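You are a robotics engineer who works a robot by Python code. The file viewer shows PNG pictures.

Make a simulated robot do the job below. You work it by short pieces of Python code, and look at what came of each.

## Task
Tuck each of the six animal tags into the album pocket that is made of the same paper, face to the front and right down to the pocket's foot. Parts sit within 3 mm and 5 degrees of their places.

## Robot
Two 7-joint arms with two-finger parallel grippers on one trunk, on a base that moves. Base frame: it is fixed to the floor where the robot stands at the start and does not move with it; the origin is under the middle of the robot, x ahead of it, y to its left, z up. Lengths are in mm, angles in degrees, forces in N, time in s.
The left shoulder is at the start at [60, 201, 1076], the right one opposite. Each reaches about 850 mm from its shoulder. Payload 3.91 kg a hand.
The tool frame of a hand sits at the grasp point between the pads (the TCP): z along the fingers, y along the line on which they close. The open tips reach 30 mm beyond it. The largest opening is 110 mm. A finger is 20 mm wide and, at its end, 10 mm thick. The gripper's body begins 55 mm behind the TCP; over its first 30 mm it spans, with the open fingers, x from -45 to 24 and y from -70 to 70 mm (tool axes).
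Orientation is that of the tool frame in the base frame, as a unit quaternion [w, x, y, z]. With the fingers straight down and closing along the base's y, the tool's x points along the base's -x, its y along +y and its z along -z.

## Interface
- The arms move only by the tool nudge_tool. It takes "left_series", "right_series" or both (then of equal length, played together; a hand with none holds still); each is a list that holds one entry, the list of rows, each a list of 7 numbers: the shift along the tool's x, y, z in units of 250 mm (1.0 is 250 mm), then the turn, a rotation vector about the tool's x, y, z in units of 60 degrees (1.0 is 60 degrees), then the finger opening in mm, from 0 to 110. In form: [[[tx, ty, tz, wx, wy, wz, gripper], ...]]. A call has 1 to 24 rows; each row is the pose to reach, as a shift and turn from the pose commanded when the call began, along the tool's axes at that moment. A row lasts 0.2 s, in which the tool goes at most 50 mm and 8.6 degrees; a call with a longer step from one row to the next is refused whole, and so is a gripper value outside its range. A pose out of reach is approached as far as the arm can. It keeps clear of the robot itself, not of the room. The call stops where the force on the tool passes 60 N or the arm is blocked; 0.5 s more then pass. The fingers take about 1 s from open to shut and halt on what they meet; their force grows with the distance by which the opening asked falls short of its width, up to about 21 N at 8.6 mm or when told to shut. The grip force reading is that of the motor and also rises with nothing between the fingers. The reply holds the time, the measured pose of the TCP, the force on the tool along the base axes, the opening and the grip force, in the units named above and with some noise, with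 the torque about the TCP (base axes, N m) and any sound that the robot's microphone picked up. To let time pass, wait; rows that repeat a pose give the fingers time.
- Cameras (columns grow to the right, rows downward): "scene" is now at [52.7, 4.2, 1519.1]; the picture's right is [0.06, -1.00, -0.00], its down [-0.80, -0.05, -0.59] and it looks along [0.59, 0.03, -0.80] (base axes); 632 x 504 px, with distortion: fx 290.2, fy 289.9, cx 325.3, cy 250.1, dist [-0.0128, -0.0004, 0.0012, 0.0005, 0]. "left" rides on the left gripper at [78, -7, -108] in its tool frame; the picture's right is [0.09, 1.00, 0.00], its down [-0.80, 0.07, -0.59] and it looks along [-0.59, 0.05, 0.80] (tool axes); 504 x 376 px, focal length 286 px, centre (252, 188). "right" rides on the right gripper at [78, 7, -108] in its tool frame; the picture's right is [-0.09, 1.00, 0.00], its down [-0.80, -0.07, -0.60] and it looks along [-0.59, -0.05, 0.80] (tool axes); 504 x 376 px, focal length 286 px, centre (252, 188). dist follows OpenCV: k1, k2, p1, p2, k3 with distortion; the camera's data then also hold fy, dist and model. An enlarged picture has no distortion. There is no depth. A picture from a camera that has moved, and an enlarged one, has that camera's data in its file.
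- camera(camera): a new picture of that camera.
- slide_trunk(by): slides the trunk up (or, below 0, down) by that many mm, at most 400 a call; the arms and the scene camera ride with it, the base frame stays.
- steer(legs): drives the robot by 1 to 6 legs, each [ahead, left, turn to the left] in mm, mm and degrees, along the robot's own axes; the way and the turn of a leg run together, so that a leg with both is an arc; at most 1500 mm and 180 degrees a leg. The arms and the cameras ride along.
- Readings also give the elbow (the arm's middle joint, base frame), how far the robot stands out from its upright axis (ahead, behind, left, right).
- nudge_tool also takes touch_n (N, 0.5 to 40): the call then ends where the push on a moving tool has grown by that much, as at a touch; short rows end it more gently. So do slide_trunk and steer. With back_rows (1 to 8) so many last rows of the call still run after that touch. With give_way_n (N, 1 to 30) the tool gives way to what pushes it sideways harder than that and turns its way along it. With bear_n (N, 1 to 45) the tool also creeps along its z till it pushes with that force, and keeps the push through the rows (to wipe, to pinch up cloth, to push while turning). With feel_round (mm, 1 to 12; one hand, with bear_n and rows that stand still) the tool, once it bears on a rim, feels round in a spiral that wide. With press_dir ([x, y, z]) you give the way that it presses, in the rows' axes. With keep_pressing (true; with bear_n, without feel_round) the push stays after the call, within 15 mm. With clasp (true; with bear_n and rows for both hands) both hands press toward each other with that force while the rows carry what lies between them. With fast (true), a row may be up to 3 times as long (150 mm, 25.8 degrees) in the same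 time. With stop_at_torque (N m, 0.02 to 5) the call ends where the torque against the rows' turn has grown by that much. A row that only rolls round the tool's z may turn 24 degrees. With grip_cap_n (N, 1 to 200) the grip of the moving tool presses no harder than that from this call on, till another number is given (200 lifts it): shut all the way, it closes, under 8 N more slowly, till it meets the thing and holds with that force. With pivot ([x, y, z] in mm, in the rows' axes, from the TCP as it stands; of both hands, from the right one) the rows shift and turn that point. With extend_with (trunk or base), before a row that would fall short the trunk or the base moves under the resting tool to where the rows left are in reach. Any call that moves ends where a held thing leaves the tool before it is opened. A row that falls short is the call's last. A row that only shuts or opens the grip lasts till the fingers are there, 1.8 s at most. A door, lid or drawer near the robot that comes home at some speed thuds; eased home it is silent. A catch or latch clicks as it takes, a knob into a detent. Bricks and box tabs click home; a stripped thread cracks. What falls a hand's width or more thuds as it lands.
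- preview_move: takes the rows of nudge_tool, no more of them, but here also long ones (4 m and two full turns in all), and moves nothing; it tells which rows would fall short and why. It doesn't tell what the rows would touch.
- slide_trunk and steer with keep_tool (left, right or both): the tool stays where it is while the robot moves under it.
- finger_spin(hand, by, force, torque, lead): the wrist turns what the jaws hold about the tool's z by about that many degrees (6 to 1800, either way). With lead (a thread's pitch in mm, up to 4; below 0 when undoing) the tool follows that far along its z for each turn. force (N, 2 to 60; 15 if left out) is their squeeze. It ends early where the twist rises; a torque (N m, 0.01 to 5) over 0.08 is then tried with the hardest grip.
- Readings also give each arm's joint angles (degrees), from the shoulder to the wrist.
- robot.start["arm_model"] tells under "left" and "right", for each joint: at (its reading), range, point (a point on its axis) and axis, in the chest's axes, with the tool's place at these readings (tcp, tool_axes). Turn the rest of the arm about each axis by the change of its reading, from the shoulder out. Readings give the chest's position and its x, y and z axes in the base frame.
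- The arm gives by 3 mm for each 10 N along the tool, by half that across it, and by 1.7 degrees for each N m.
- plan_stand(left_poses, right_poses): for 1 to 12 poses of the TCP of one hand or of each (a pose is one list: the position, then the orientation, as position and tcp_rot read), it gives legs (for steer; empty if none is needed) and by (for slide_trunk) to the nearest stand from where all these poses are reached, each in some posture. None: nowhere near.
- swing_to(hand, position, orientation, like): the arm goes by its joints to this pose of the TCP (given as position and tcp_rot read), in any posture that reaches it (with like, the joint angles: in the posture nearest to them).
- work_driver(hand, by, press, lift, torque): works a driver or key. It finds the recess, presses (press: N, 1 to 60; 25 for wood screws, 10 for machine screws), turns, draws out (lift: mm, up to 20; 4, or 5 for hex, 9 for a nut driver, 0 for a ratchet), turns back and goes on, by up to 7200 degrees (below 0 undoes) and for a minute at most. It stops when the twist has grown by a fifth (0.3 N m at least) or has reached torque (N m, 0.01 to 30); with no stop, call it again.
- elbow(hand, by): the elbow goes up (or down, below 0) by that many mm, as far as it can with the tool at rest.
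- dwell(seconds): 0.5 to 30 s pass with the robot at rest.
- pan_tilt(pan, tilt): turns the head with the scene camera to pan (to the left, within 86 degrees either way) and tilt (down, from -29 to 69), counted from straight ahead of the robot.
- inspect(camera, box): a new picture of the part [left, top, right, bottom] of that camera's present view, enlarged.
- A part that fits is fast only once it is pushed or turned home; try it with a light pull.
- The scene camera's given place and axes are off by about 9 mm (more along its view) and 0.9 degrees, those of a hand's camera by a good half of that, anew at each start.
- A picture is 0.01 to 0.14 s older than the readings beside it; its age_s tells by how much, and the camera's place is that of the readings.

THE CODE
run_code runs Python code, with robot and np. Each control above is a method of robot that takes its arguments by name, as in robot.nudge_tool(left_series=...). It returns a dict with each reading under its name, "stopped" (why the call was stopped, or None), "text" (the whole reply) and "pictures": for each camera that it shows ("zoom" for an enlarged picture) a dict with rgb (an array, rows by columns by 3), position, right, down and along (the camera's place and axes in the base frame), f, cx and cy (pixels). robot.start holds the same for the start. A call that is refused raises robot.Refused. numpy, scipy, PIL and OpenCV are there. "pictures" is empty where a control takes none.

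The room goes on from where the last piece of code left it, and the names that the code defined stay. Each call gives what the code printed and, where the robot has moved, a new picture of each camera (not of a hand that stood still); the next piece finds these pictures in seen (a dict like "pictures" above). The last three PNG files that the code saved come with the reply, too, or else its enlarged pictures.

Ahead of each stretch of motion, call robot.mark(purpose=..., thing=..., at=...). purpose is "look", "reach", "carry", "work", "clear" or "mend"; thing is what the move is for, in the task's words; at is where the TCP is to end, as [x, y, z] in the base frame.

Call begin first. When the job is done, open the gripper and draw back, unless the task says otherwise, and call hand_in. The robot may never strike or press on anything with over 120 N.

Request:
begin()

```text
The code runs in /workdir/runs/start0.
clock: 0.0
left_position: [359.2, 113.0, 1216.8]
left_tcp_rot: [0.0, 0.0, 1.0, 0.0]
left_ft_force: [0.8, 0.2, 0.9]
left_torque: [-0.02, 0.0, -0.02]
left_width: 110.2
left_finger_force: 0.1
left_joint angles: [-34.7, 8.6, -0.8, 88.7, -16.5, 94.0, 34.4]
left_elbow: [101.2, 288.6, 1396.4]
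right_position: [349.6, -275.3, 1240.4]
right_tcp_rot: [0.0, 0.001, 1.0, -0.001]
right_ft_force: [-0.8, -0.2, 0.1]
right_torque: [0.01, -0.02, -0.04]
right_width: 109.8
right_finger_force: 0.0
right_joint angles: [10.8, -2.9, 20.8, 86.2, -19.1, 99.5, 7.3]
right_elbow: [42.2, -312.9, 1396.0]
trunk travel left (down, up): [-520.0, 70.0]
robot x, y, heading: [1.9, 3.6, -0.1]
stands out: [412.0, 287.0, 364.0, 379.0]
chest position: [1.3, 0.7, 1075.6]
chest axes: [[1.0, 0.0, -0.0011], [0.0, 1.0, 0.0003], [0.0011, -0.0003, 1.0]]
head pan, tilt: [3.3, 53.5]
at 0 s; pictures: scene, right, left
```

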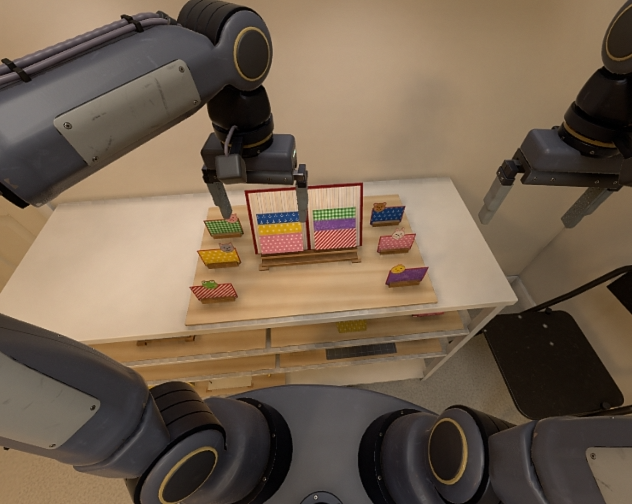

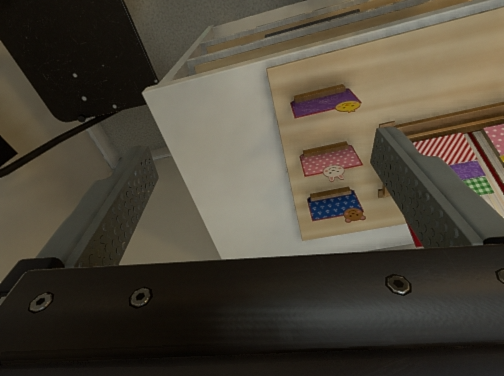

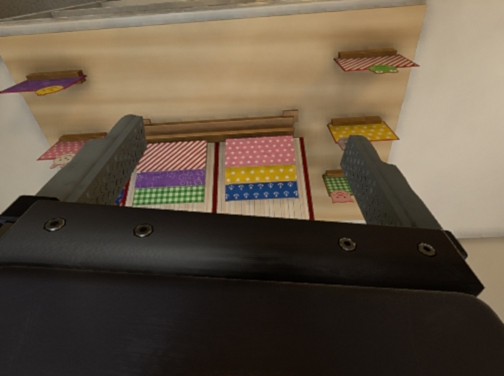

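```python
from PIL import Image
import cv2
print(robot.start.keys())
for k,v in robot.start['pictures'].items():
    print(k,{a:b for a,b in v.items() if a!='rgb'})
print(robot.start['arm_model'])
z1=robot.inspect(camera='scene',box=[235,170,375,280])
z2=robot.inspect(camera='scene',box=[175,200,285,320])
z3=robot.inspect(camera='scene',box=[345,185,455,305])
for z in (z1,z2,z3):
    print({a:(b if a!='rgb' else b.shape) for a,b in z['pictures']['zoom'].items()})
print(z1['text'])
```

```text
dict_keys(['stopped', 'text', 'clock', 'left_position', 'left_tcp_rot', 'left_ft_force', 'left_torque', 'left_width', 'left_finger_force', 'left_joint angles', 'left_elbow', 'right_position', 'right_tcp_rot', 'right_ft_force', 'right_torque', 'right_width', 'right_finger_force', 'right_joint angles', 'right_elbow', 'trunk travel left (down, up)', 'robot x, y, heading', 'stands out', 'chest position', 'chest axes', 'head pan, tilt', 'pictures', 'arm_model'])
scene {'position': array([  52.7,    4.2, 1519.1]), 'right': array([ 5.810e-02, -9.983e-01, -4.000e-04]), 'down': array([-0.8033, -0.0465, -0.5937]), 'along': array([ 0.5927,  0.0348, -0.8047]), 'f': 290.2, 'cx': 325.3, 'cy': 250.1, 'fy': 289.9, 'dist': array([-0.0128, -0.0004,  0.0012,  0.0005,  0.    ]), 'model': 'radial', 'age_s': 0.045}
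right {'position': array([ 274. , -269.8, 1348.5]), 'right': array([ 0.0886,  0.9961, -0.0021]), 'down': array([ 0.8009, -0.07  ,  0.5947]), 'along': array([ 0.5923, -0.0543, -0.804 ]), 'f': 286.0, 'cx': 252.0, 'cy': 188.0, 'age_s': 0.048}
left {'position': array([ 284. ,  106.5, 1324.9]), 'right': array([-0.0895,  0.996 , -0.001 ]), 'down': array([0.8012, 0.0726, 0.594 ]), 'along': array([ 0.5918,  0.0523, -0.8044]), 'f': 286.0, 'cx': 252.0, 'cy': 188.0, 'age_s': 0.024}
{'left': {'at': [-34.68, 8.65, -0.79, 88.67, -16.47, 94.01, 34.38], 'range': [[-129.0, 129.0], [-84.0, 118.0], [-147.0, 147.0], [2.0, 152.0], [-164.0, 164.0], [-115.0, 115.0], [-172.0, 172.0]], 'point': [[59.0, 146.5, -150.9], [58.8, 201.7, 0.2], [71.3, 228.0, 97.4], [100.3, 289.2, 324.1], [182.5, 233.0, 331.2], [357.2, 113.6, 346.2], [357.3, 113.5, 276.2]], 'axis': [[-0.001, 0.3432, 0.9393], [0.5693, 0.7724, -0.2816], [-0.1226, -0.2589, -0.9581], [0.5581, 0.7803, -0.2823], [-0.8233, 0.5631, -0.0711], [0.5645, 0.8254, 0.0006], [-0.0013, 0.0002, 1.0]], 'slides': [False, False, False, False, False, False, False], 'tcp': [357.4, 113.5, 141.2], 'tool_axes': [[-1.0, -0.0003, -0.0013], [-0.0003, 1.0, -0.0002], [0.0013, -0.0002, -1.0]]}, 'right': {'at': [10.77, -2.87, 20.77, 86.19, -19.14, 99.47, 7.32], 'range': [[-129.0, 129.0], [-84.0, 118.0], [-147.0, 147.0], [2.0, 152.0], [-164.0, 164.0], [-115.0, 115.0], [-172.0, 172.0]], 'point': [[59.0, -145.9, -150.9], [58.8, -201.1, 0.3], [53.7, -234.9, 95.8], [41.9, -313.8, 318.6], [139.5, -301.3, 335.2], [347.0, -274.9, 370.7], [347.2, -275.0, 300.7]], 'axis': [[0.001, 0.3426, -0.9395], [0.1865, 0.9229, 0.3368], [-0.0503, -0.3334, 0.9415], [-0.1735, 0.9312, 0.3205], [0.978, 0.1247, 0.167], [-0.126, 0.992, -0.0029], [0.0029, -0.0026, -1.0]], 'slides': [False, False, False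, False, False, False, False], 'tcp': [347.6, -275.4, 165.7], 'tool_axes': [[-1.0, 0.0014, -0.0029], [0.0014, 1.0, -0.0026], [0.0029, -0.0026, -1.0]]}}
{'position': array([  52.7,    4.2, 1519.1]), 'right': array([ 5.810e-02, -9.983e-01, -4.000e-04]), 'down': array([-0.8033, -0.0465, -0.5937]), 'along': array([ 0.5927,  0.0348, -0.8047]), 'f': 1306.0, 'cx': 407.8, 'cy': 366.0, 'age_s': 0.045, 'rgb': (504, 632, 3)}
{'position': array([  52.7,    4.2, 1519.1]), 'right': array([ 5.810e-02, -9.983e-01, -4.000e-04]), 'down': array([-0.8033, -0.0465, -0.5937]), 'along': array([ 0.5927,  0.0348, -0.8047]), 'f': 1213.1, 'cx': 716.0, 'cy': 210.9, 'age_s': 0.045, 'rgb': (504, 632, 3)}
{'position': array([  52.7,    4.2, 1519.1]), 'right': array([ 5.810e-02, -9.983e-01, -4.000e-04]), 'down': array([-0.8033, -0.0465, -0.5937]), 'along': array([ 0.5927,  0.0348, -0.8047]), 'f': 1214.8, 'cx': 2.4, 'cy': 273.9, 'age_s': 0.045, 'rgb': (504, 632, 3)}
4.50 times; it has an f, cx and cy of its own
at 0 s; pictures: 002_zoom.png, 003_zoom.png, 004_zoom.png
```

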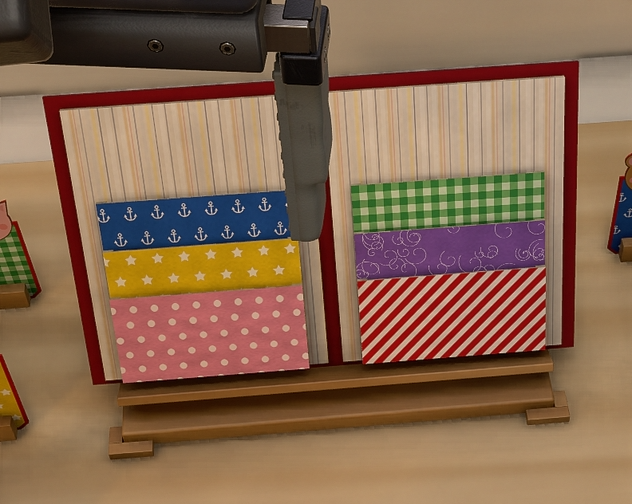

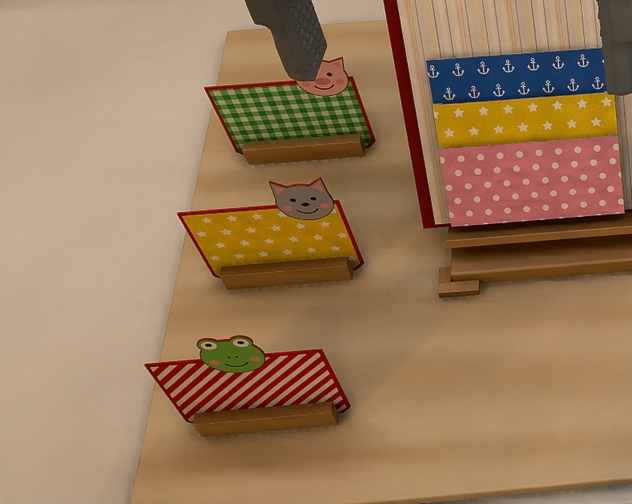

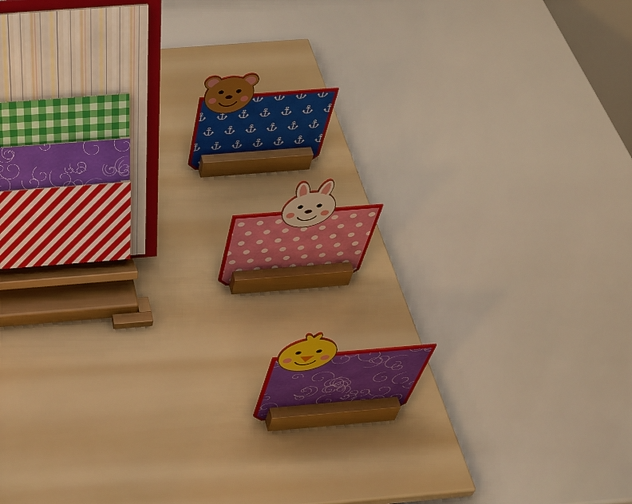

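```python
P={}
P['s_album']=z1['pictures']['zoom'];P['s_L']=z2['pictures']['zoom'];P['s_R']=z3['pictures']['zoom']
def zoom(cam,box,name=None):
    p=robot.inspect(camera=cam,box=[int(round(b)) for b in box])['pictures']['zoom']
    if name:P[name]=p
    return p
for n,c,b in (('l_album','left',[110,85,330,235]),('l_L','left',[300,30,450,220]),('r_R','right',[260,60,420,250])):
    p=zoom(c,b,n); print(p['f'],p['cx'],p['cy'],p['rgb'].shape)
```

```text
655.2 325.3 252.1 (376, 504, 3)
565.9 8.6 312.7 (376, 504, 3)
565.9 77.9 253.3 (376, 504, 3)
at 0 s; pictures: 005_zoom.png, 006_zoom.png, 007_zoom.png
```

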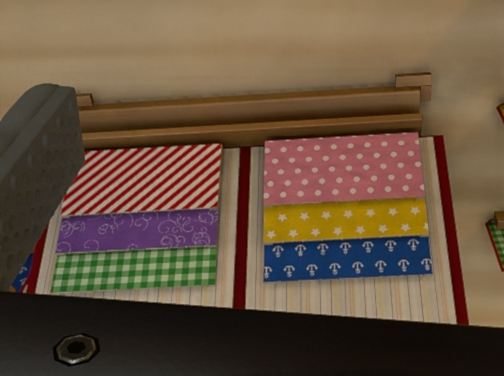

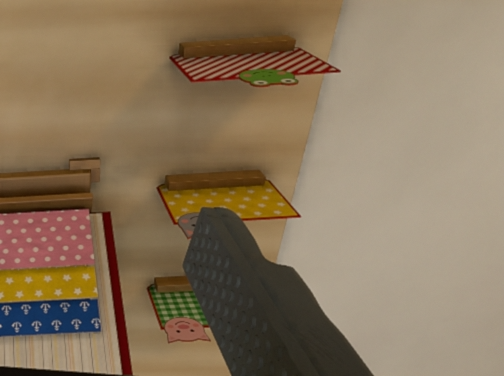

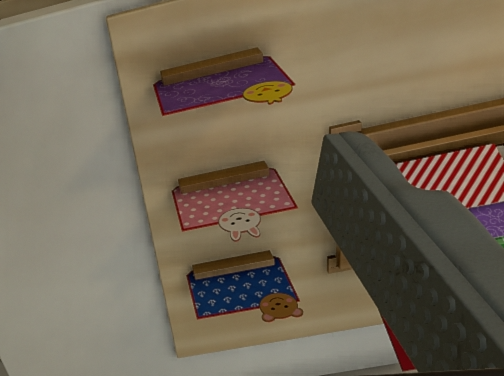

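```python
np.set_printoptions(precision=2,suppress=True,linewidth=150)
def ray(p,uv):
    x=(uv[0]-p['cx'])/p['f'];y=(uv[1]-p['cy'])/p.get('fy',p['f'])
    if 'dist' in p:
        K=np.array([[p['f'],0,p['cx']],[0,p['fy'],p['cy']],[0,0,1]])
        x,y=cv2.undistortPoints(np.array([[uv]],float),K,np.array(p['dist']))[0,0]
    d=p['along']+x*p['right']+y*p['down']
    return np.array(p['position'],float),d/np.linalg.norm(d)
def proj(p,X):
    d=np.array(X,float)-p['position']
    z=d@p['along']
    return np.stack([p['cx']+p['f']*(d@p['right'])/z,p['cy']+p.get('fy',p['f'])*(d@p['down'])/z],-1)
def tri(obs):
    A=np.zeros((3,3));b=np.zeros(3);rs=[]
    for n,uv in obs:
        o,d=ray(P[n] if isinstance(n,str) else n,uv);M=np.eye(3)-np.outer(d,d);A+=M;b+=M@o;rs.append((M,o))
    X=np.linalg.solve(A,b)
    return X,np.array([np.linalg.norm(M@(X-o)) for M,o in rs])
T={
'pink BL':[('s_album',(122,383)),('l_album',(418,132.5))],
'pink BR':[('s_album',(310,368.5)),('l_album',(264.5,140))],
'pink TL':[('s_album',(109,299)),('l_album',(425,197))],
'yel TL':[('s_album',(103,250)),('l_album',(429,236.5))],
'blue TL':[('s_album',(96,203)),('l_album',(432.5,274))],
'red BL':[('s_album',(363,364.5)),('l_album',(222.5,143))],
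'red TL':[('s_album',(358,280)),('l_album',(219,208))],
'pur TL':[('s_album',(354.5,232)),('l_album',(217.5,247))],
'grn TL':[('s_album',(351,185)),('l_album',(216,285))],
'grn TR':[('s_album',(544,171.5)),('l_album',(51,292))],
'foot':[('s_album',(109,445)),('l_album',(431,73))],
'frog TL':[('s_L',(145,364)),('l_L',(340.5,71))],
'frog TR':[('s_L',(325,348.5)),('l_L',(190.5,81.5))],
'cat TL':[('s_L',(177,213)),('l_L',(301,217))],
'chick TR':[('s_R',(437,344)),('r_R',(162,114.5))],
'rab TR':[('s_R',(383,204.5)),('r_R',(181.5,231))],
'rab TL':[('s_R',(231.5,215)),('r_R',(298,208))],
'bear TR':[('s_R',(338.5,87.5)),('r_R',(197,319))],
'board FR':[('s_R',(475,489)),('r_R',(107,16))],
'board BR':[('s_R',(308,39)),('r_R',(177,357))],
}
for k,o in T.items(): print(k,*tri(o))
```

```text
pink BL [476.44 189.33 916.47] [2.62 2.62]
pink BR [488.37  84.25 922.67] [1.51 1.51]
pink TL [496.47 191.41 967.25] [2.5 2.5]
yel TL [509.09 192.67 993.11] [2.17 2.17]
blue TL [ 513.1   191.17 1025.41] [2.06 2.06]
red BL [495.39  55.11 918.95] [1.12 1.12]
red TL [517.28  58.57 967.25] [0.74 0.74]
pur TL [529.94  60.79 992.44] [0.72 0.72]
grn TL [ 540.52   62.9  1017.27] [0.39 0.39]
grn TR [ 559.35  -39.75 1013.52] [0.28 0.28]
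foot [435.92 190.3  913.27] [1.7 1.7]
frog TL [355.09 327.05 944.56] [2.64 2.64]
frog TR [368.05 231.35 949.93] [2.08 2.08]
cat TL [460.78 347.44 936.25] [2.43 2.43]
chick TR [ 450.77 -222.22  933.32] [1.97 1.97]
rab TR [ 559.02 -205.44  931.72] [4.62 4.62]
rab TL [ 539.87 -108.63  937.71] [4.52 4.52]
bear TR [ 661.16 -188.47  934.79] [6.42 6.42]
board FR [ 394.91 -257.6   860.72] [0.06 0.06]
board BR [ 793.15 -195.46  859.59] [7.72 7.72]
at 0 s; pictures: none, as the robot has not moved
```

```python
def save(p,name,s=2,crop=None):
    im=p['rgb'] if isinstance(p,dict) else p
    if crop: im=im[crop[1]:crop[3],crop[0]:crop[2]]
    im=cv2.resize(np.ascontiguousarray(im).astype(np.uint8),None,fx=s,fy=s,interpolation=cv2.INTER_CUBIC)
    Image.fromarray(im).save(name+'.png')
p=zoom('scene',[243,203,318,263],'s_pl');save(p,'a');print(p['f'])
p=zoom('scene',[300,198,375,258],'s_pr');save(p,'b')
p=zoom('scene',[180,262,255,322],'s_frog');save(p,'c')
```

```text
2429.6
at 0 s; pictures: a.png, b.png, c.png
```

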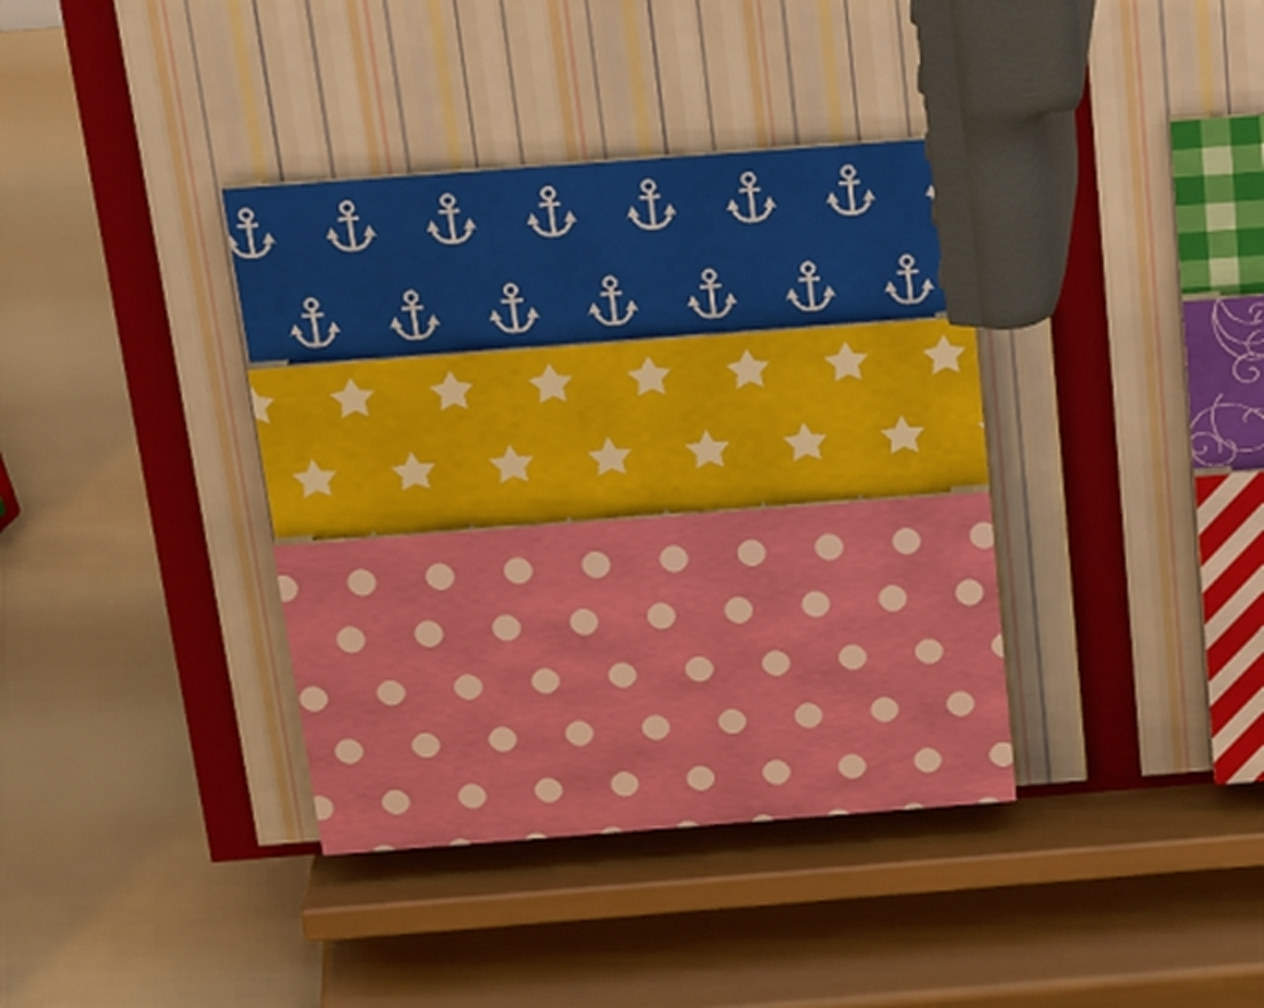

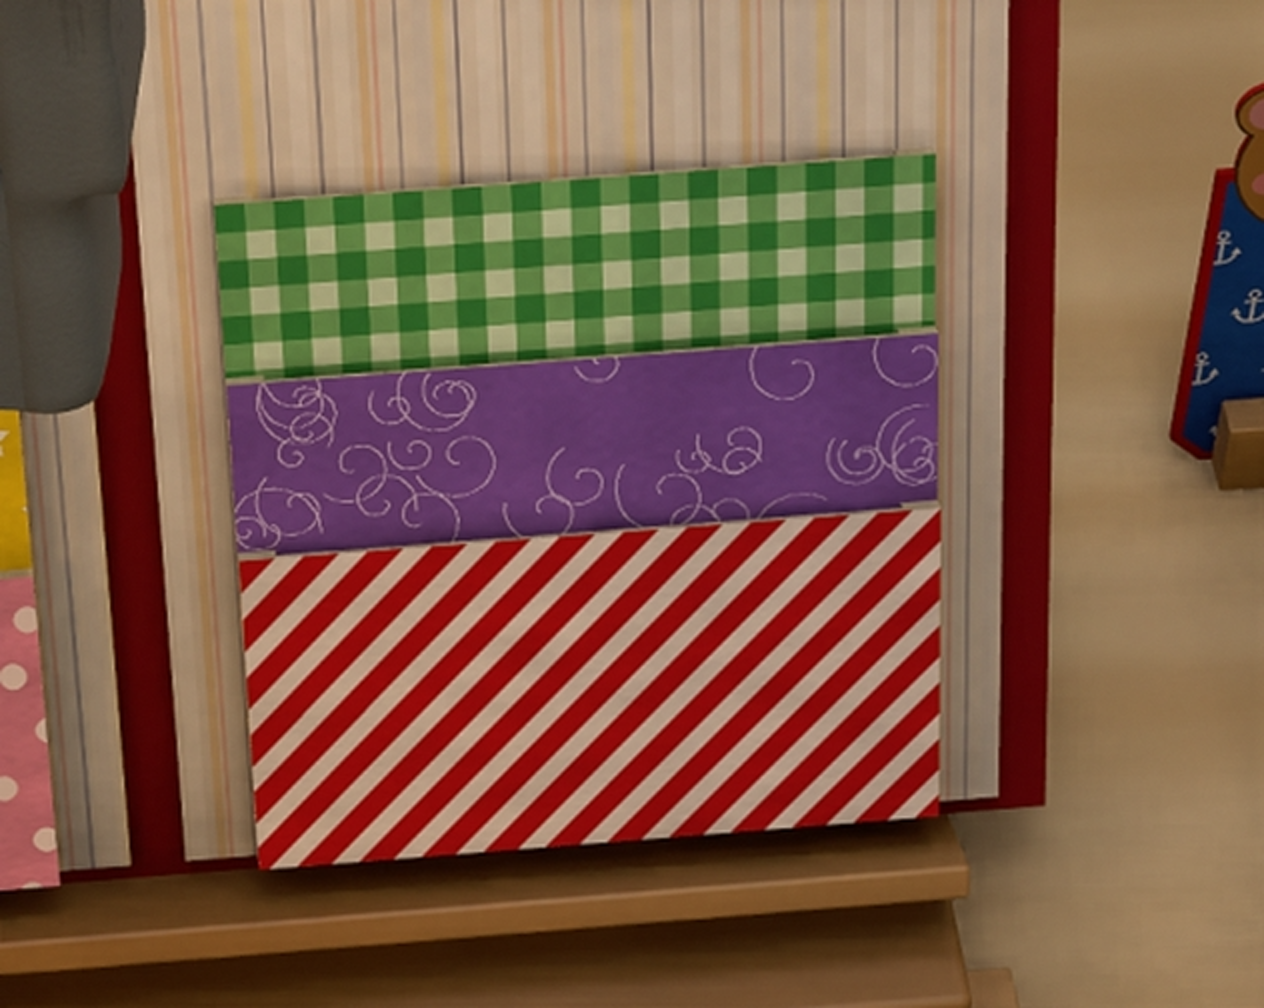

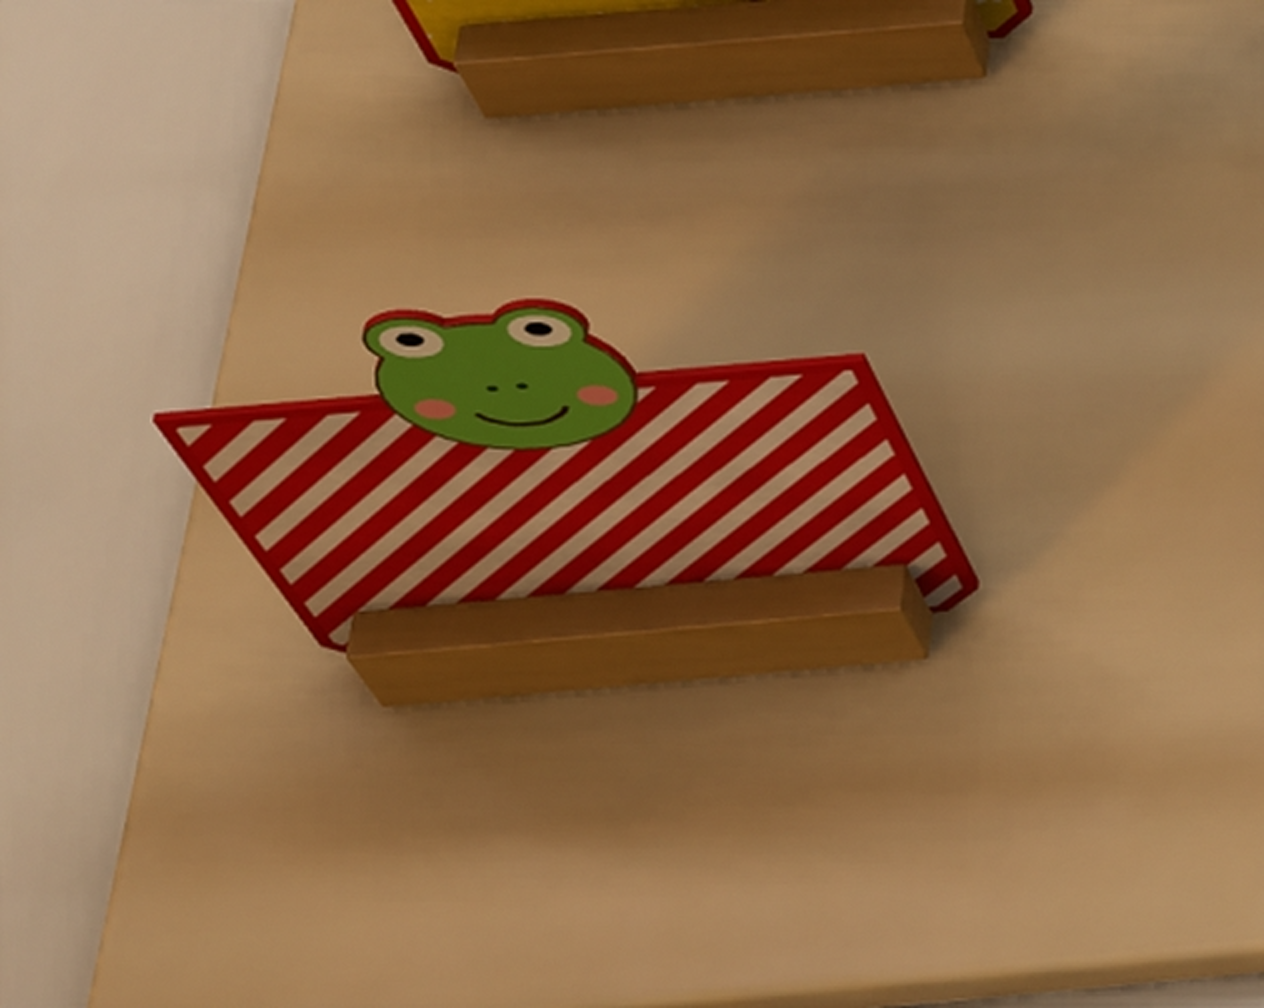

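```python
import time
CAMI={'scene':(290.2,325.3,250.1,632,504),'left':(286,252,188,504,376),'right':(286,252,188,504,376)}
def mosaic(cam,box,name=None,mag=6):
    f0,cx0,cy0,W,H=CAMI[cam]
    box=[max(0,box[0]),max(0,box[1]),min(W,box[2]),min(H,box[3])]
    tw,th=int(W/mag),int(H/mag)
    nx=max(1,int(np.ceil((box[2]-box[0]-6)/(tw-6))));ny=max(1,int(np.ceil((box[3]-box[1]-6)/(th-6))))
    xs=np.linspace(box[0],box[2]-tw,nx) if nx>1 else [np.clip((box[0]+box[2]-tw)/2,0,W-tw)]
    ys=np.linspace(box[1],box[3]-th,ny) if ny>1 else [np.clip((box[1]+box[3]-th)/2,0,H-th)]
    F=f0*mag;CX=(cx0-box[0])*mag;CY=(cy0-box[1])*mag
    w,h=int((box[2]-box[0])*mag),int((box[3]-box[1])*mag)
    acc=np.zeros((h,w,3),np.float32);wt=np.zeros((h,w),np.float32);ps=[]
    for y in ys:
        for x in xs:
            p=zoom(cam,[x,y,x+tw,y+th]);ps.append(p)
            s=F/p['f'];M=np.array([[s,0,CX-s*p['cx']],[0,s,CY-s*p['cy']]])
            hh,ww=p['rgb'].shape[:2]
            m=np.minimum.outer(np.minimum(np.arange(hh),np.arange(hh)[::-1]),np.minimum(np.arange(ww),np.arange(ww)[::-1])).astype(np.float32)
            m=np.clip(m-2,0,20)
            a=cv2.warpAffine(p['rgb'].astype(np.float32),M,(w,h),flags=cv2.INTER_CUBIC);mm=cv2.warpAffine(m,M,(w,h))
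            acc+=a*mm[...,None];wt+=mm
    out={k:np.mean([q[k] for q in ps],0) for k in('position','right','down','along')}
    out.update(f=F,cx=CX,cy=CY,rgb=np.clip(acc/np.maximum(wt,1e-6)[...,None],0,255).astype(np.uint8),cam=cam,spread=np.std([q['position'] for q in ps],0))
    if name:P[name]=out
    return out
t=time.time()
m=mosaic('scene',[175,170,450,335],'S0');save(m,'a',1);print(time.time()-t,m['spread'])
m=mosaic('left',[0,0,435,230],'L0',mag=5);save(m,'b',0.8);print(time.time()-t,m['spread'])
m=mosaic('right',[255,55,504,255],'R0');save(m,'c',1);print(time.time()-t,m['spread'])
```

```text
4.690930128097534 [0. 0. 0.]
10.474897623062134 [0. 0. 0.]
15.16125750541687 [0. 0. 0.]
at 0 s; pictures: a.png, b.png, c.png
```

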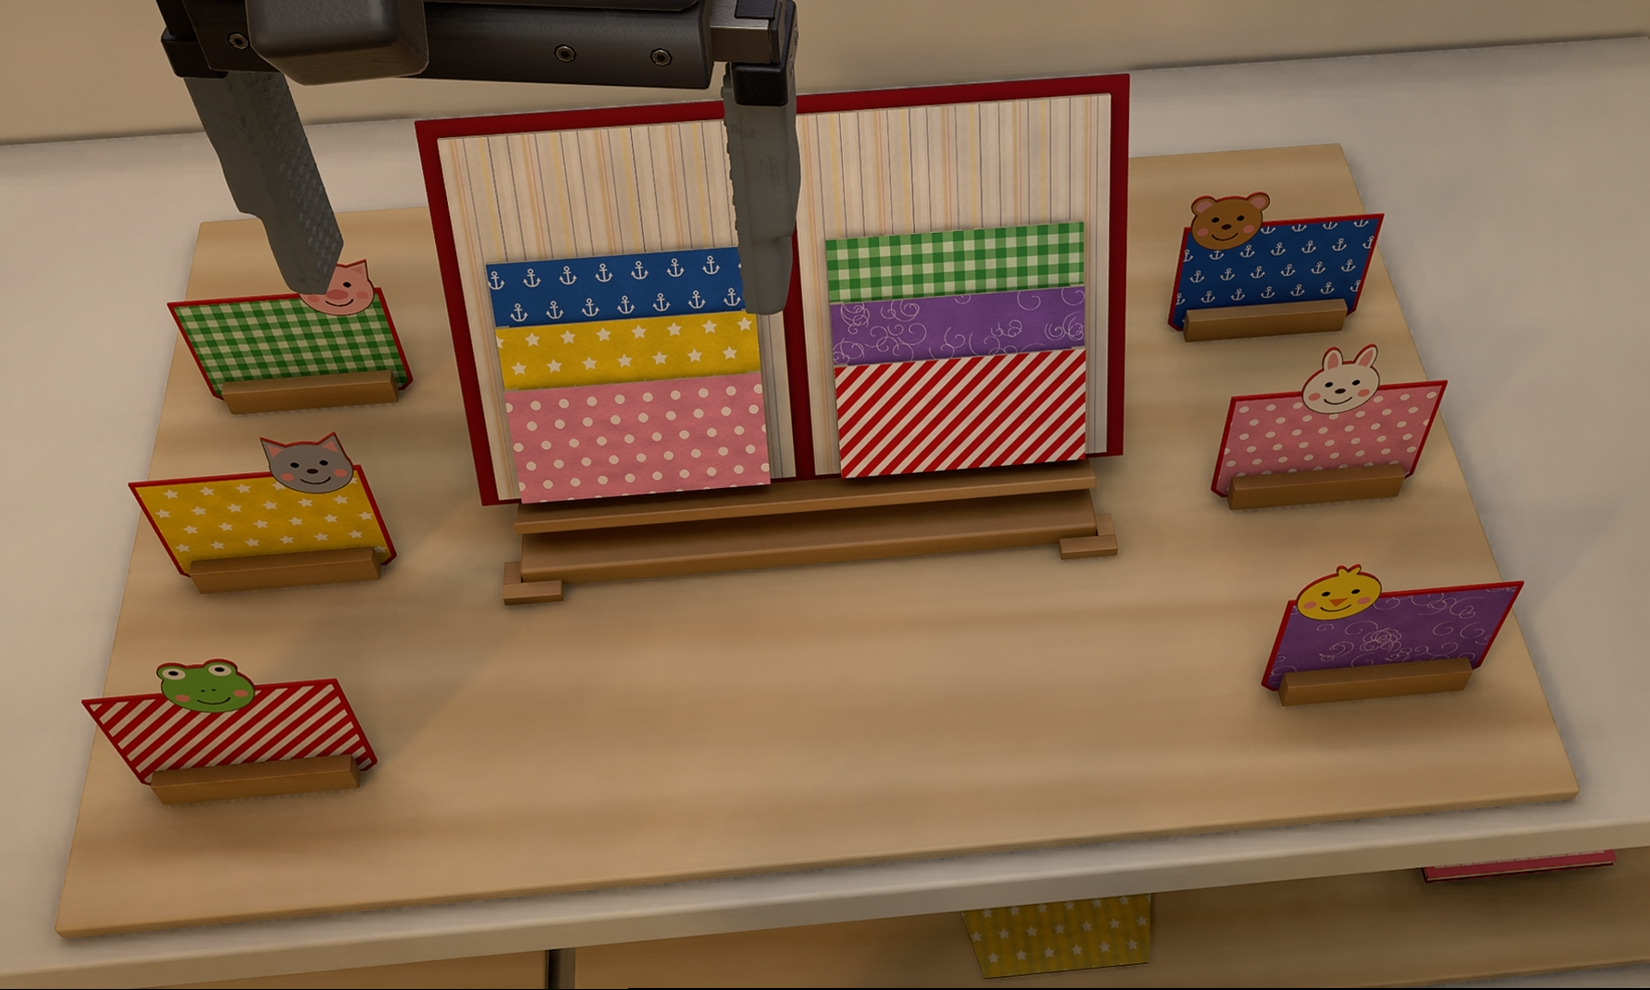

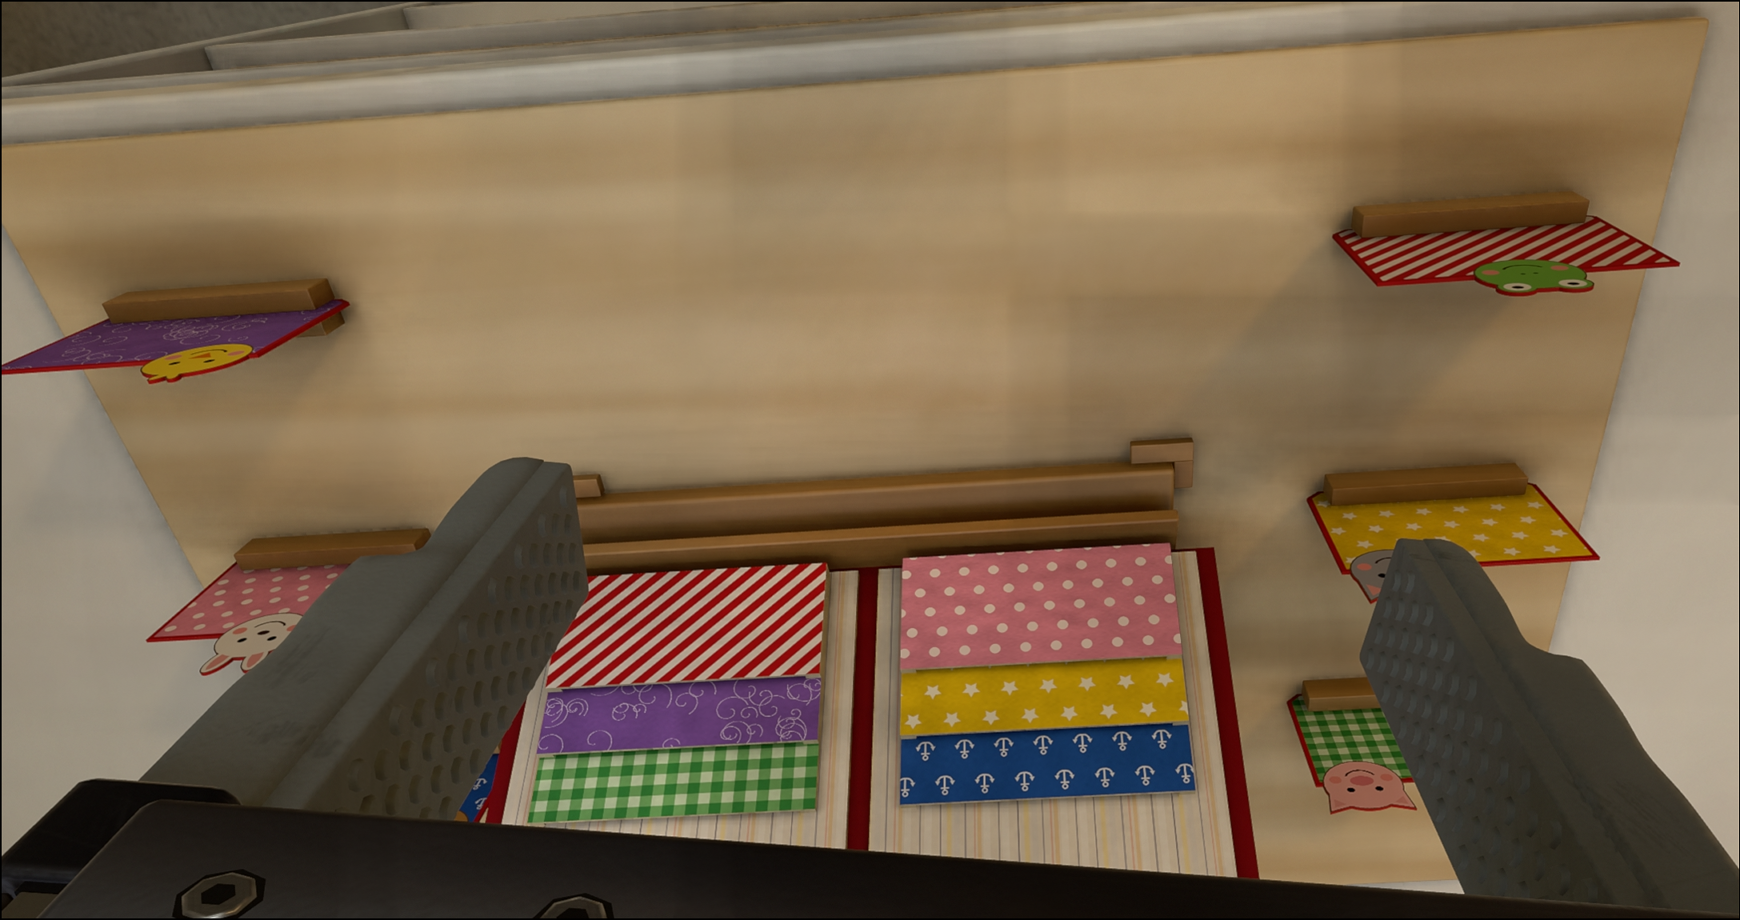

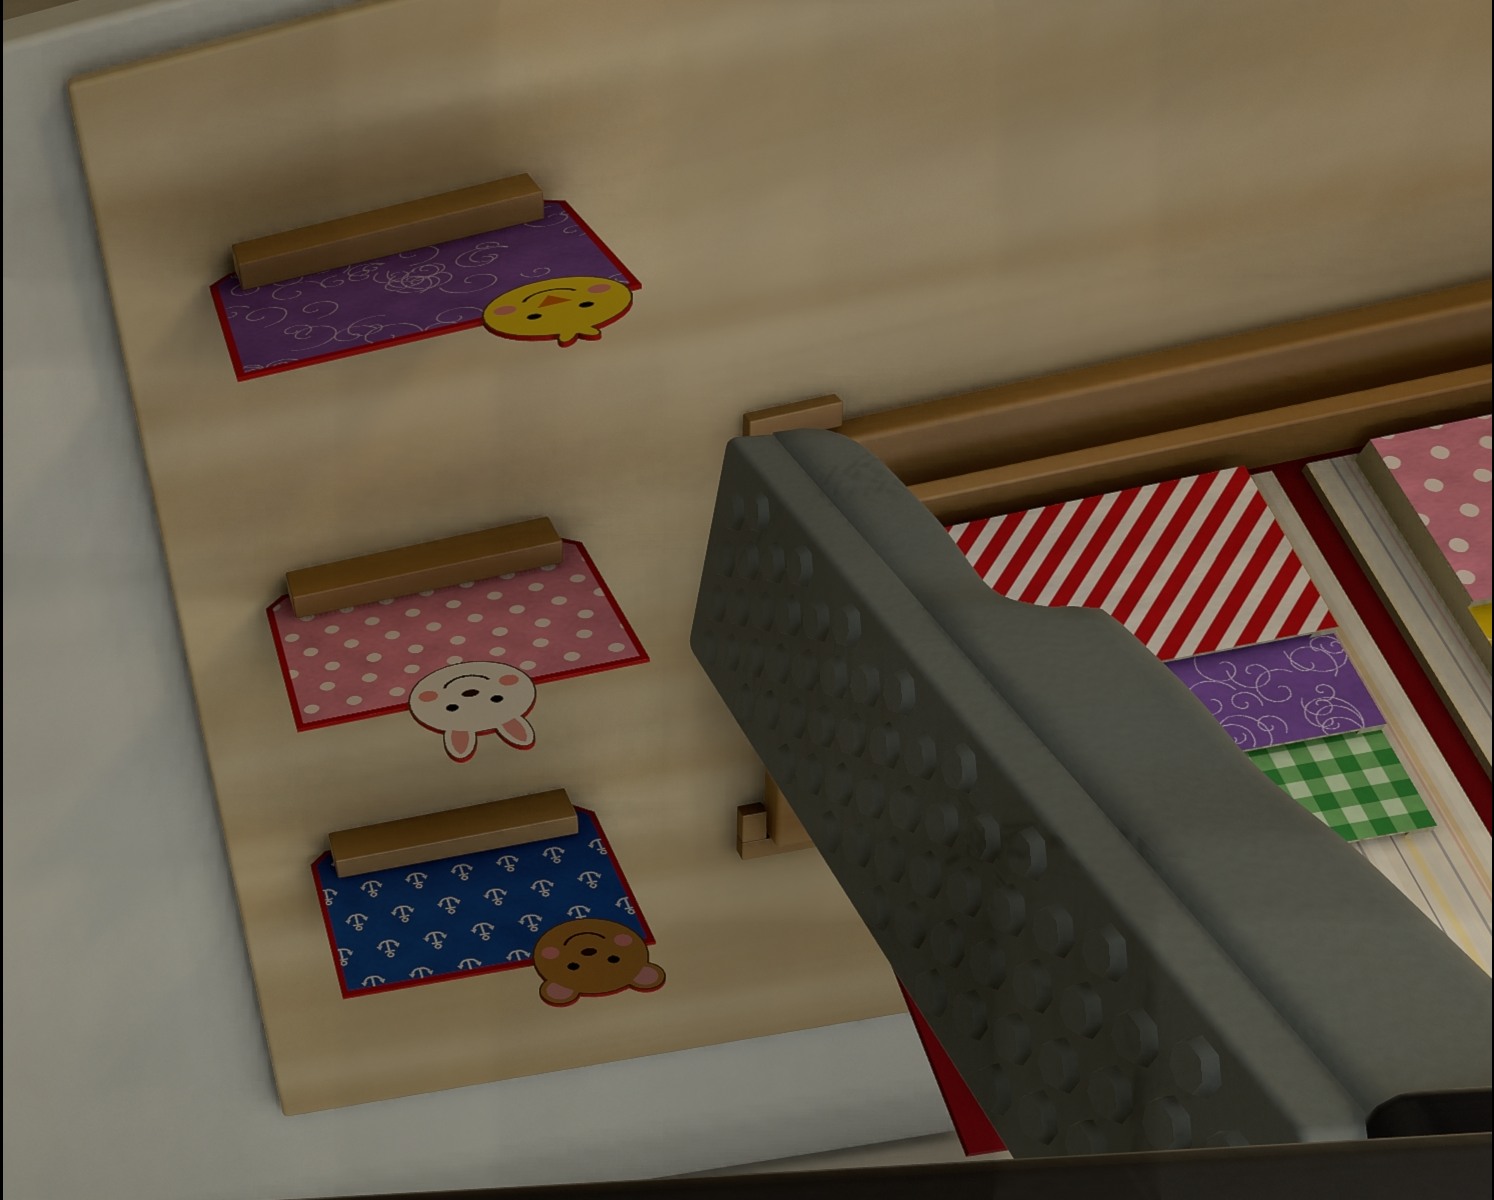

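```python
from scipy.optimize import least_squares
from scipy.spatial.transform import Rotation as Rot, Slerp
OBS={}
def addobs(pic,d,s=1.0,off=(0,0)):
    for k,v in d.items(): OBS.setdefault(pic,{})[k]=(np.array(v,float)+0.5)/s-0.5+np.array(off)
addobs('S0',dict(frogTL=(82,701),frogTR=(336,679),frogEL=(173,673.5),frogER=(219,670),frogCR=(377,763),frogCL=(142,783),
catTL=(129,484),catTR=(361,465),catCR=(397,556),catCL=(180,574),catEL=(297,466),catER=(323,463),
pigTL=(167,304),pigTR=(381,289),pigER=(350,285),pigCR=(413,381),
bearTL=(1185,228),bearTR=(1384,213),bearEL=(1215,220),bearER=(1241,218),bearCL=(1168,324),bearCR=(1356,311),
rabTL=(1231,397),rabTR=(1447,380),rabEL=(1329,385),rabER=(1356,382.5),rabCL=(1212,490),rabCR=(1413,474),
chickTL=(1288,601),chickTR=(1524,581),chickEL=(1326,594),chickER=(1355,591.5),chickCL=(1261,685),chickCR=(1481,666),
boardFL=(56,932),boardFR=(1578,791),boardBR=(1339,143),boardBL=(201,222),
pinkBL=(522,503),pinkBR=(770,484),pinkTL=(505,391),pinkTR=(761,373),yelTL=(495.5,328.5),blueTL=(486,264),
redBL=(842,478),redBR=(1085,459),redTL=(835,367),redTR=(1085.5,348),purTL=(830,304),purTR=(1084.5,286),grnTL=(826,240),grnTR=(1084,222),
covTL=(415,122),covTR=(1130,74),covBL=(482,505),covBR=(1123,455),pgLBL=(499,499),pgLBR=(795,476),pgRBL=(815,474),pgRBR=(1106,452),pgLTL=(438,139),pgRTR=(1110,94)))
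addobs('L0',dict(frogTL=(1680,264),frogTR=(1378,285),frogEL=(1575,283.5),frogER=(1518,287),frogCR=(1333,236),frogCL=(1598,217),
catTL=(1600,558),catCR=(1308,498),catCL=(1536,485),catER=(1382,575),pigTR=(1318,785),pigER=(1351,790),pigCR=(1287,703),
chickTL=(257,357),chickEL=(209,361),chickER=(174,363),chickCL=(348,303),rabTR=(147,640),rabEL=(271,636),rabER=(243,638),boardFL=(1706,19),
pinkBL=(1170,543),pinkBR=(903,558),pinkTL=(1182,657),pinkTR=(901,670),yelTL=(1188,722),yelTR=(900,737),blueTL=(1195,790),blueTR=(900,804),
redBL=(826,563),redTL=(821,675),redTR=(546,688),purTL=(819,741),purTR=(538,755),grnTL=(816,809),grnTR=(528,823),covBL=(1214,547),pgLBL=(1196,551),pgLBR=(879,568),pgRBL=(858,571)),s=0.8)
addobs('R0',dict(chickTR=(238,380),chickTL=(641,288),chickEL=(586,304.5),chickER=(534,316.5),chickCR=(210,287),chickCL=(566,201),
rabTR=(298,731),rabTL=(650,660),rabEL=(496.5,699),rabER=(452,707.5),rabCR=(266,608),rabCL=(582,542),
bearTR=(343,998),bearTL=(656,942),bearEL=(613.5,959),bearER=(573,966),bearCR=(311,861),bearCL=(592,810),boardFR=(69,82),boardBR=(285,1115),
redBL=(1243,466),redTL=(1338,627),purTL=(1386,725),grnTL=(1436,826),pinkBR=(1371,439),pinkTR=(1469,604),pgRBL=(1272,472),pgLBR=(1307,463)))
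def camR(p):
    R=np.stack([p['right'],p['down'],p['along']],1);U,_,V=np.linalg.svd(R);return U@V
def corr(p,c):
    R=camR(p);q=dict(p);R2=R@Rot.from_rotvec(np.radians(c[3:6])).as_matrix()
    q['position']=p['position']+R@c[:3];q['right'],q['down'],q['along']=R2.T;return q
CAMS=['scene','left','right'];SIG={'scene':[5,5,8,.55,.55,.55],'left':[3,3,4.5,.33,.33,.33],'right':[3,3,4.5,.33,.33,.33]}
CAL={c:np.zeros(6) for c in CAMS};PT={};PC={}
def BA(extra=None,spx=1.0,verbose=True,sp=(0.3,0.05)):
    pics=list(OBS);cnt={}
    for pc in pics:
        for k in OBS[pc]:cnt.setdefault(k,[]).append(pc)
    names=[k for k in cnt if len(cnt[k])>1];idx={k:i for i,k in enumerate(names)}
    X0=np.array([PT[k] if k in PT else tri([(pc,OBS[pc][k]) for pc in cnt[k]])[0] for k in names])
    ob={pc:([idx[k] for k in OBS[pc] if k in idx],np.array([OBS[pc][k] for k in OBS[pc] if k in idx])) for pc in pics}
    n=len(pics)
    def unpack(x): return dict(zip(CAMS,x[:18].reshape(3,6))),dict(zip(pics,x[18:18+6*n].reshape(n,6))),x[18+6*n:].reshape(-1,3)
    def res(x,det=False):
        C,D,X=unpack(x);r=[];dd={}
        for pc in pics:
            e=proj(corr(P[pc],C[P[pc]['cam']]+D[pc]),X[ob[pc][0]])-ob[pc][1];dd[pc]=e
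            r.append(e.ravel()/spx);r.append(D[pc]/np.repeat(sp,3))
        for c in CAMS:r.append(C[c]/SIG[c])
        if extra:r.append(extra(dict(zip(names,X))))
        return dd if det else np.concatenate(r)
    x0=np.concatenate([np.concatenate([CAL[c] for c in CAMS]),np.zeros(6*n),X0.ravel()])
    s=least_squares(res,x0,loss='soft_l1',f_scale=2,x_scale='jac')
    C,D,X=unpack(s.x);CAL.update(C);PT.update(zip(names,X))
    for pc in pics:PC[pc]=corr(P[pc],C[P[pc]['cam']]+D[pc])
    sd=np.sqrt(np.diag(np.linalg.inv(s.jac.T@s.jac)));Cs,Ds,Xs=unpack(sd)
    if verbose:
        for c in CAMS:print(c,C[c],'+-',Cs[c])
        for pc,e in res(s.x,True).items():
            ks=[k for k in OBS[pc] if k in idx]
            print(pc,'rms %.2f'%np.sqrt((e**2).mean()),D[pc],[(k,v.round(1)) for k,v in zip(ks,e) if np.abs(v).max()>2.5])
    return dict(zip(names,Xs))
def ex(X):
    z=np.array([X[k][2] for k in X if k[-2:] in('TL','TR') and k[:-2] in('frog','cat','pig','bear','rab','chick')])
    b=np.array([X[k][2] for k in X if k.startswith('board')])
    return np.concatenate([(z-z.mean())/0.5,(b-b.mean())/1.0])
sd=BA(ex)
for k in PT:print(k,PT[k],sd[k])
```

```text
scene [ 6.47  1.56 -4.84  0.6  -0.08  0.09] +- [2.7  2.87 4.55 0.19 0.2  0.19]
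left [ 0.74  5.19 -5.6  -0.24 -0.12 -0.09] +- [2.79 2.82 4.12 0.22 0.17 0.19]
right [ 1.02 -4.28  8.11  0.12  0.12  0.06] +- [2.93 2.8  4.14 0.19 0.21 0.19]
S0 rms 0.49 [ 0.02  0.01 -0.01  0.   -0.    0.  ] []
L0 rms 0.45 [ 0.01  0.04 -0.02 -0.01 -0.   -0.  ] []
R0 rms 0.31 [ 0.01 -0.03  0.03  0.    0.    0.  ] []
frogTL [357.46 324.26 952.29] [4.12 5.12 6.11]
frogTR [372.19 231.68 952.3 ] [4.1  4.16 6.12]
frogEL [362.95 286.49 966.89] [4.11 4.71 6.13]
frogER [365.65 269.96 966.32] [4.11 4.54 6.14]
frogCR [372.42 232.63 884.78] [4.23 4.22 6.96]
frogCL [357.13 325.03 886.9 ] [4.23 5.18 6.92]
catTL [458.6  339.83 952.25] [4.86 5.38 6.12]
catCR [472.79 247.76 887.03] [5.11 4.52 7.28]
catCL [459.51 341.58 884.64] [5.06 5.55 7.23]
catER [470.88 260.88 956.06] [5.02 4.63 6.58]
pigTR [572.37 263.15 952.23] [5.85 4.68 6.12]
pigER [574.09 277.87 951.9 ] [7.17 5.39 8.  ]
pigCR [579.46 266.05 879.97] [6.96 5.11 8.5 ]
bearTL [630.56 -98.11 952.21] [6.24 2.69 6.12]
bearTR [ 645.22 -190.44  952.24] [6.43 3.04 6.12]
bearEL [ 632.96 -111.38  955.76] [6.28 2.71 6.18]
bearER [ 634.32 -123.26  956.24] [6.3  2.74 6.18]
bearCL [630.99 -98.18 885.91] [6.43 2.75 6.93]
bearCR [ 642.62 -190.39  888.13] [6.64 3.1  6.96]
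rabTL [ 530.16 -113.76  952.09] [5.22 2.54 6.11]
rabTR [ 544.48 -206.2   952.17] [5.37 2.96 6.11]
rabEL [ 535.53 -154.6   956.49] [5.25 2.67 6.07]
rabER [ 537.76 -166.04  955.93] [5.28 2.72 6.08]
rabCL [ 528.59 -114.18  888.62] [5.35 2.59 6.82]
rabCR [ 543.13 -206.4   888.09] [5.55 3.03 6.88]
chickTL [ 427.79 -130.23  952.38] [4.36 2.44 6.08]
chickTR [ 441.94 -222.61  952.5 ] [4.48 2.94 6.1 ]
chickEL [ 428.95 -143.78  956.64] [4.37 2.49 6.04]
chickER [ 430.67 -155.33  956.76] [4.38 2.54 6.04]
chickCL [ 427.83 -129.96  888.51] [4.47 2.51 6.73]
chickCR [ 442.06 -222.48  889.08] [4.62 3.01 6.8 ]
boardFL [295.95 340.68 879.57] [3.97 5.33 6.89]
boardFR [ 389.23 -256.61  880.28] [4.25 3.24 6.87]
boardBR [ 773.86 -195.84  879.89] [8.2  3.41 6.98]
pinkBL [485.31 189.05 914.18] [5.14 3.89 6.96]
pinkBR [501.44  82.65 914.68] [5.09 3.   6.56]
pinkTL [510.87 193.21 958.91] [5.44 3.94 6.68]
pinkTR [525.29  86.21 961.21] [5.23 3.02 6.1 ]
yelTL [523.18 194.72 984.5 ] [5.65 3.98 6.57]
blueTL [ 534.65  196.08 1010.59] [5.94 4.02 6.51]
redBL [506.65  51.56 914.45] [5.11 2.82 6.54]
redTL [529.48  55.51 961.75] [5.24 2.83 6.08]
redTR [546.   -51.03 961.61] [5.41 2.54 6.18]
purTL [543.85  57.84 985.26] [5.33 2.85 5.86]
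purTR [561.38 -49.   984.09] [5.53 2.55 5.97]
grnTL [ 557.62   59.8  1008.8 ] [5.42 2.86 5.65]
grnTR [ 574.9   -46.88 1008.09] [5.62 2.56 5.75]
covBL [489.73 209.15 905.21] [5.24 4.11 7.12]
pgLBL [490.04 201.02 909.73] [5.22 4.02 7.06]
pgLBR [510.1   72.64 909.14] [5.17 2.95 6.62]
pgRBL [512.02  64.03 909.2 ] [5.18 2.9  6.61]
at 0 s; pictures: none, as the robot has not moved
```

```python
p=zoom('scene',[130,300,470,504],'s_base');save(p,'a',2)
p=zoom('scene',[465,100,632,240],'s_rh');save(p,'b',2)
p=zoom('scene',[185,100,335,230],'s_lh');save(p,'c',2)
```

```text
at 0 s; pictures: a.png, b.png, c.png
```

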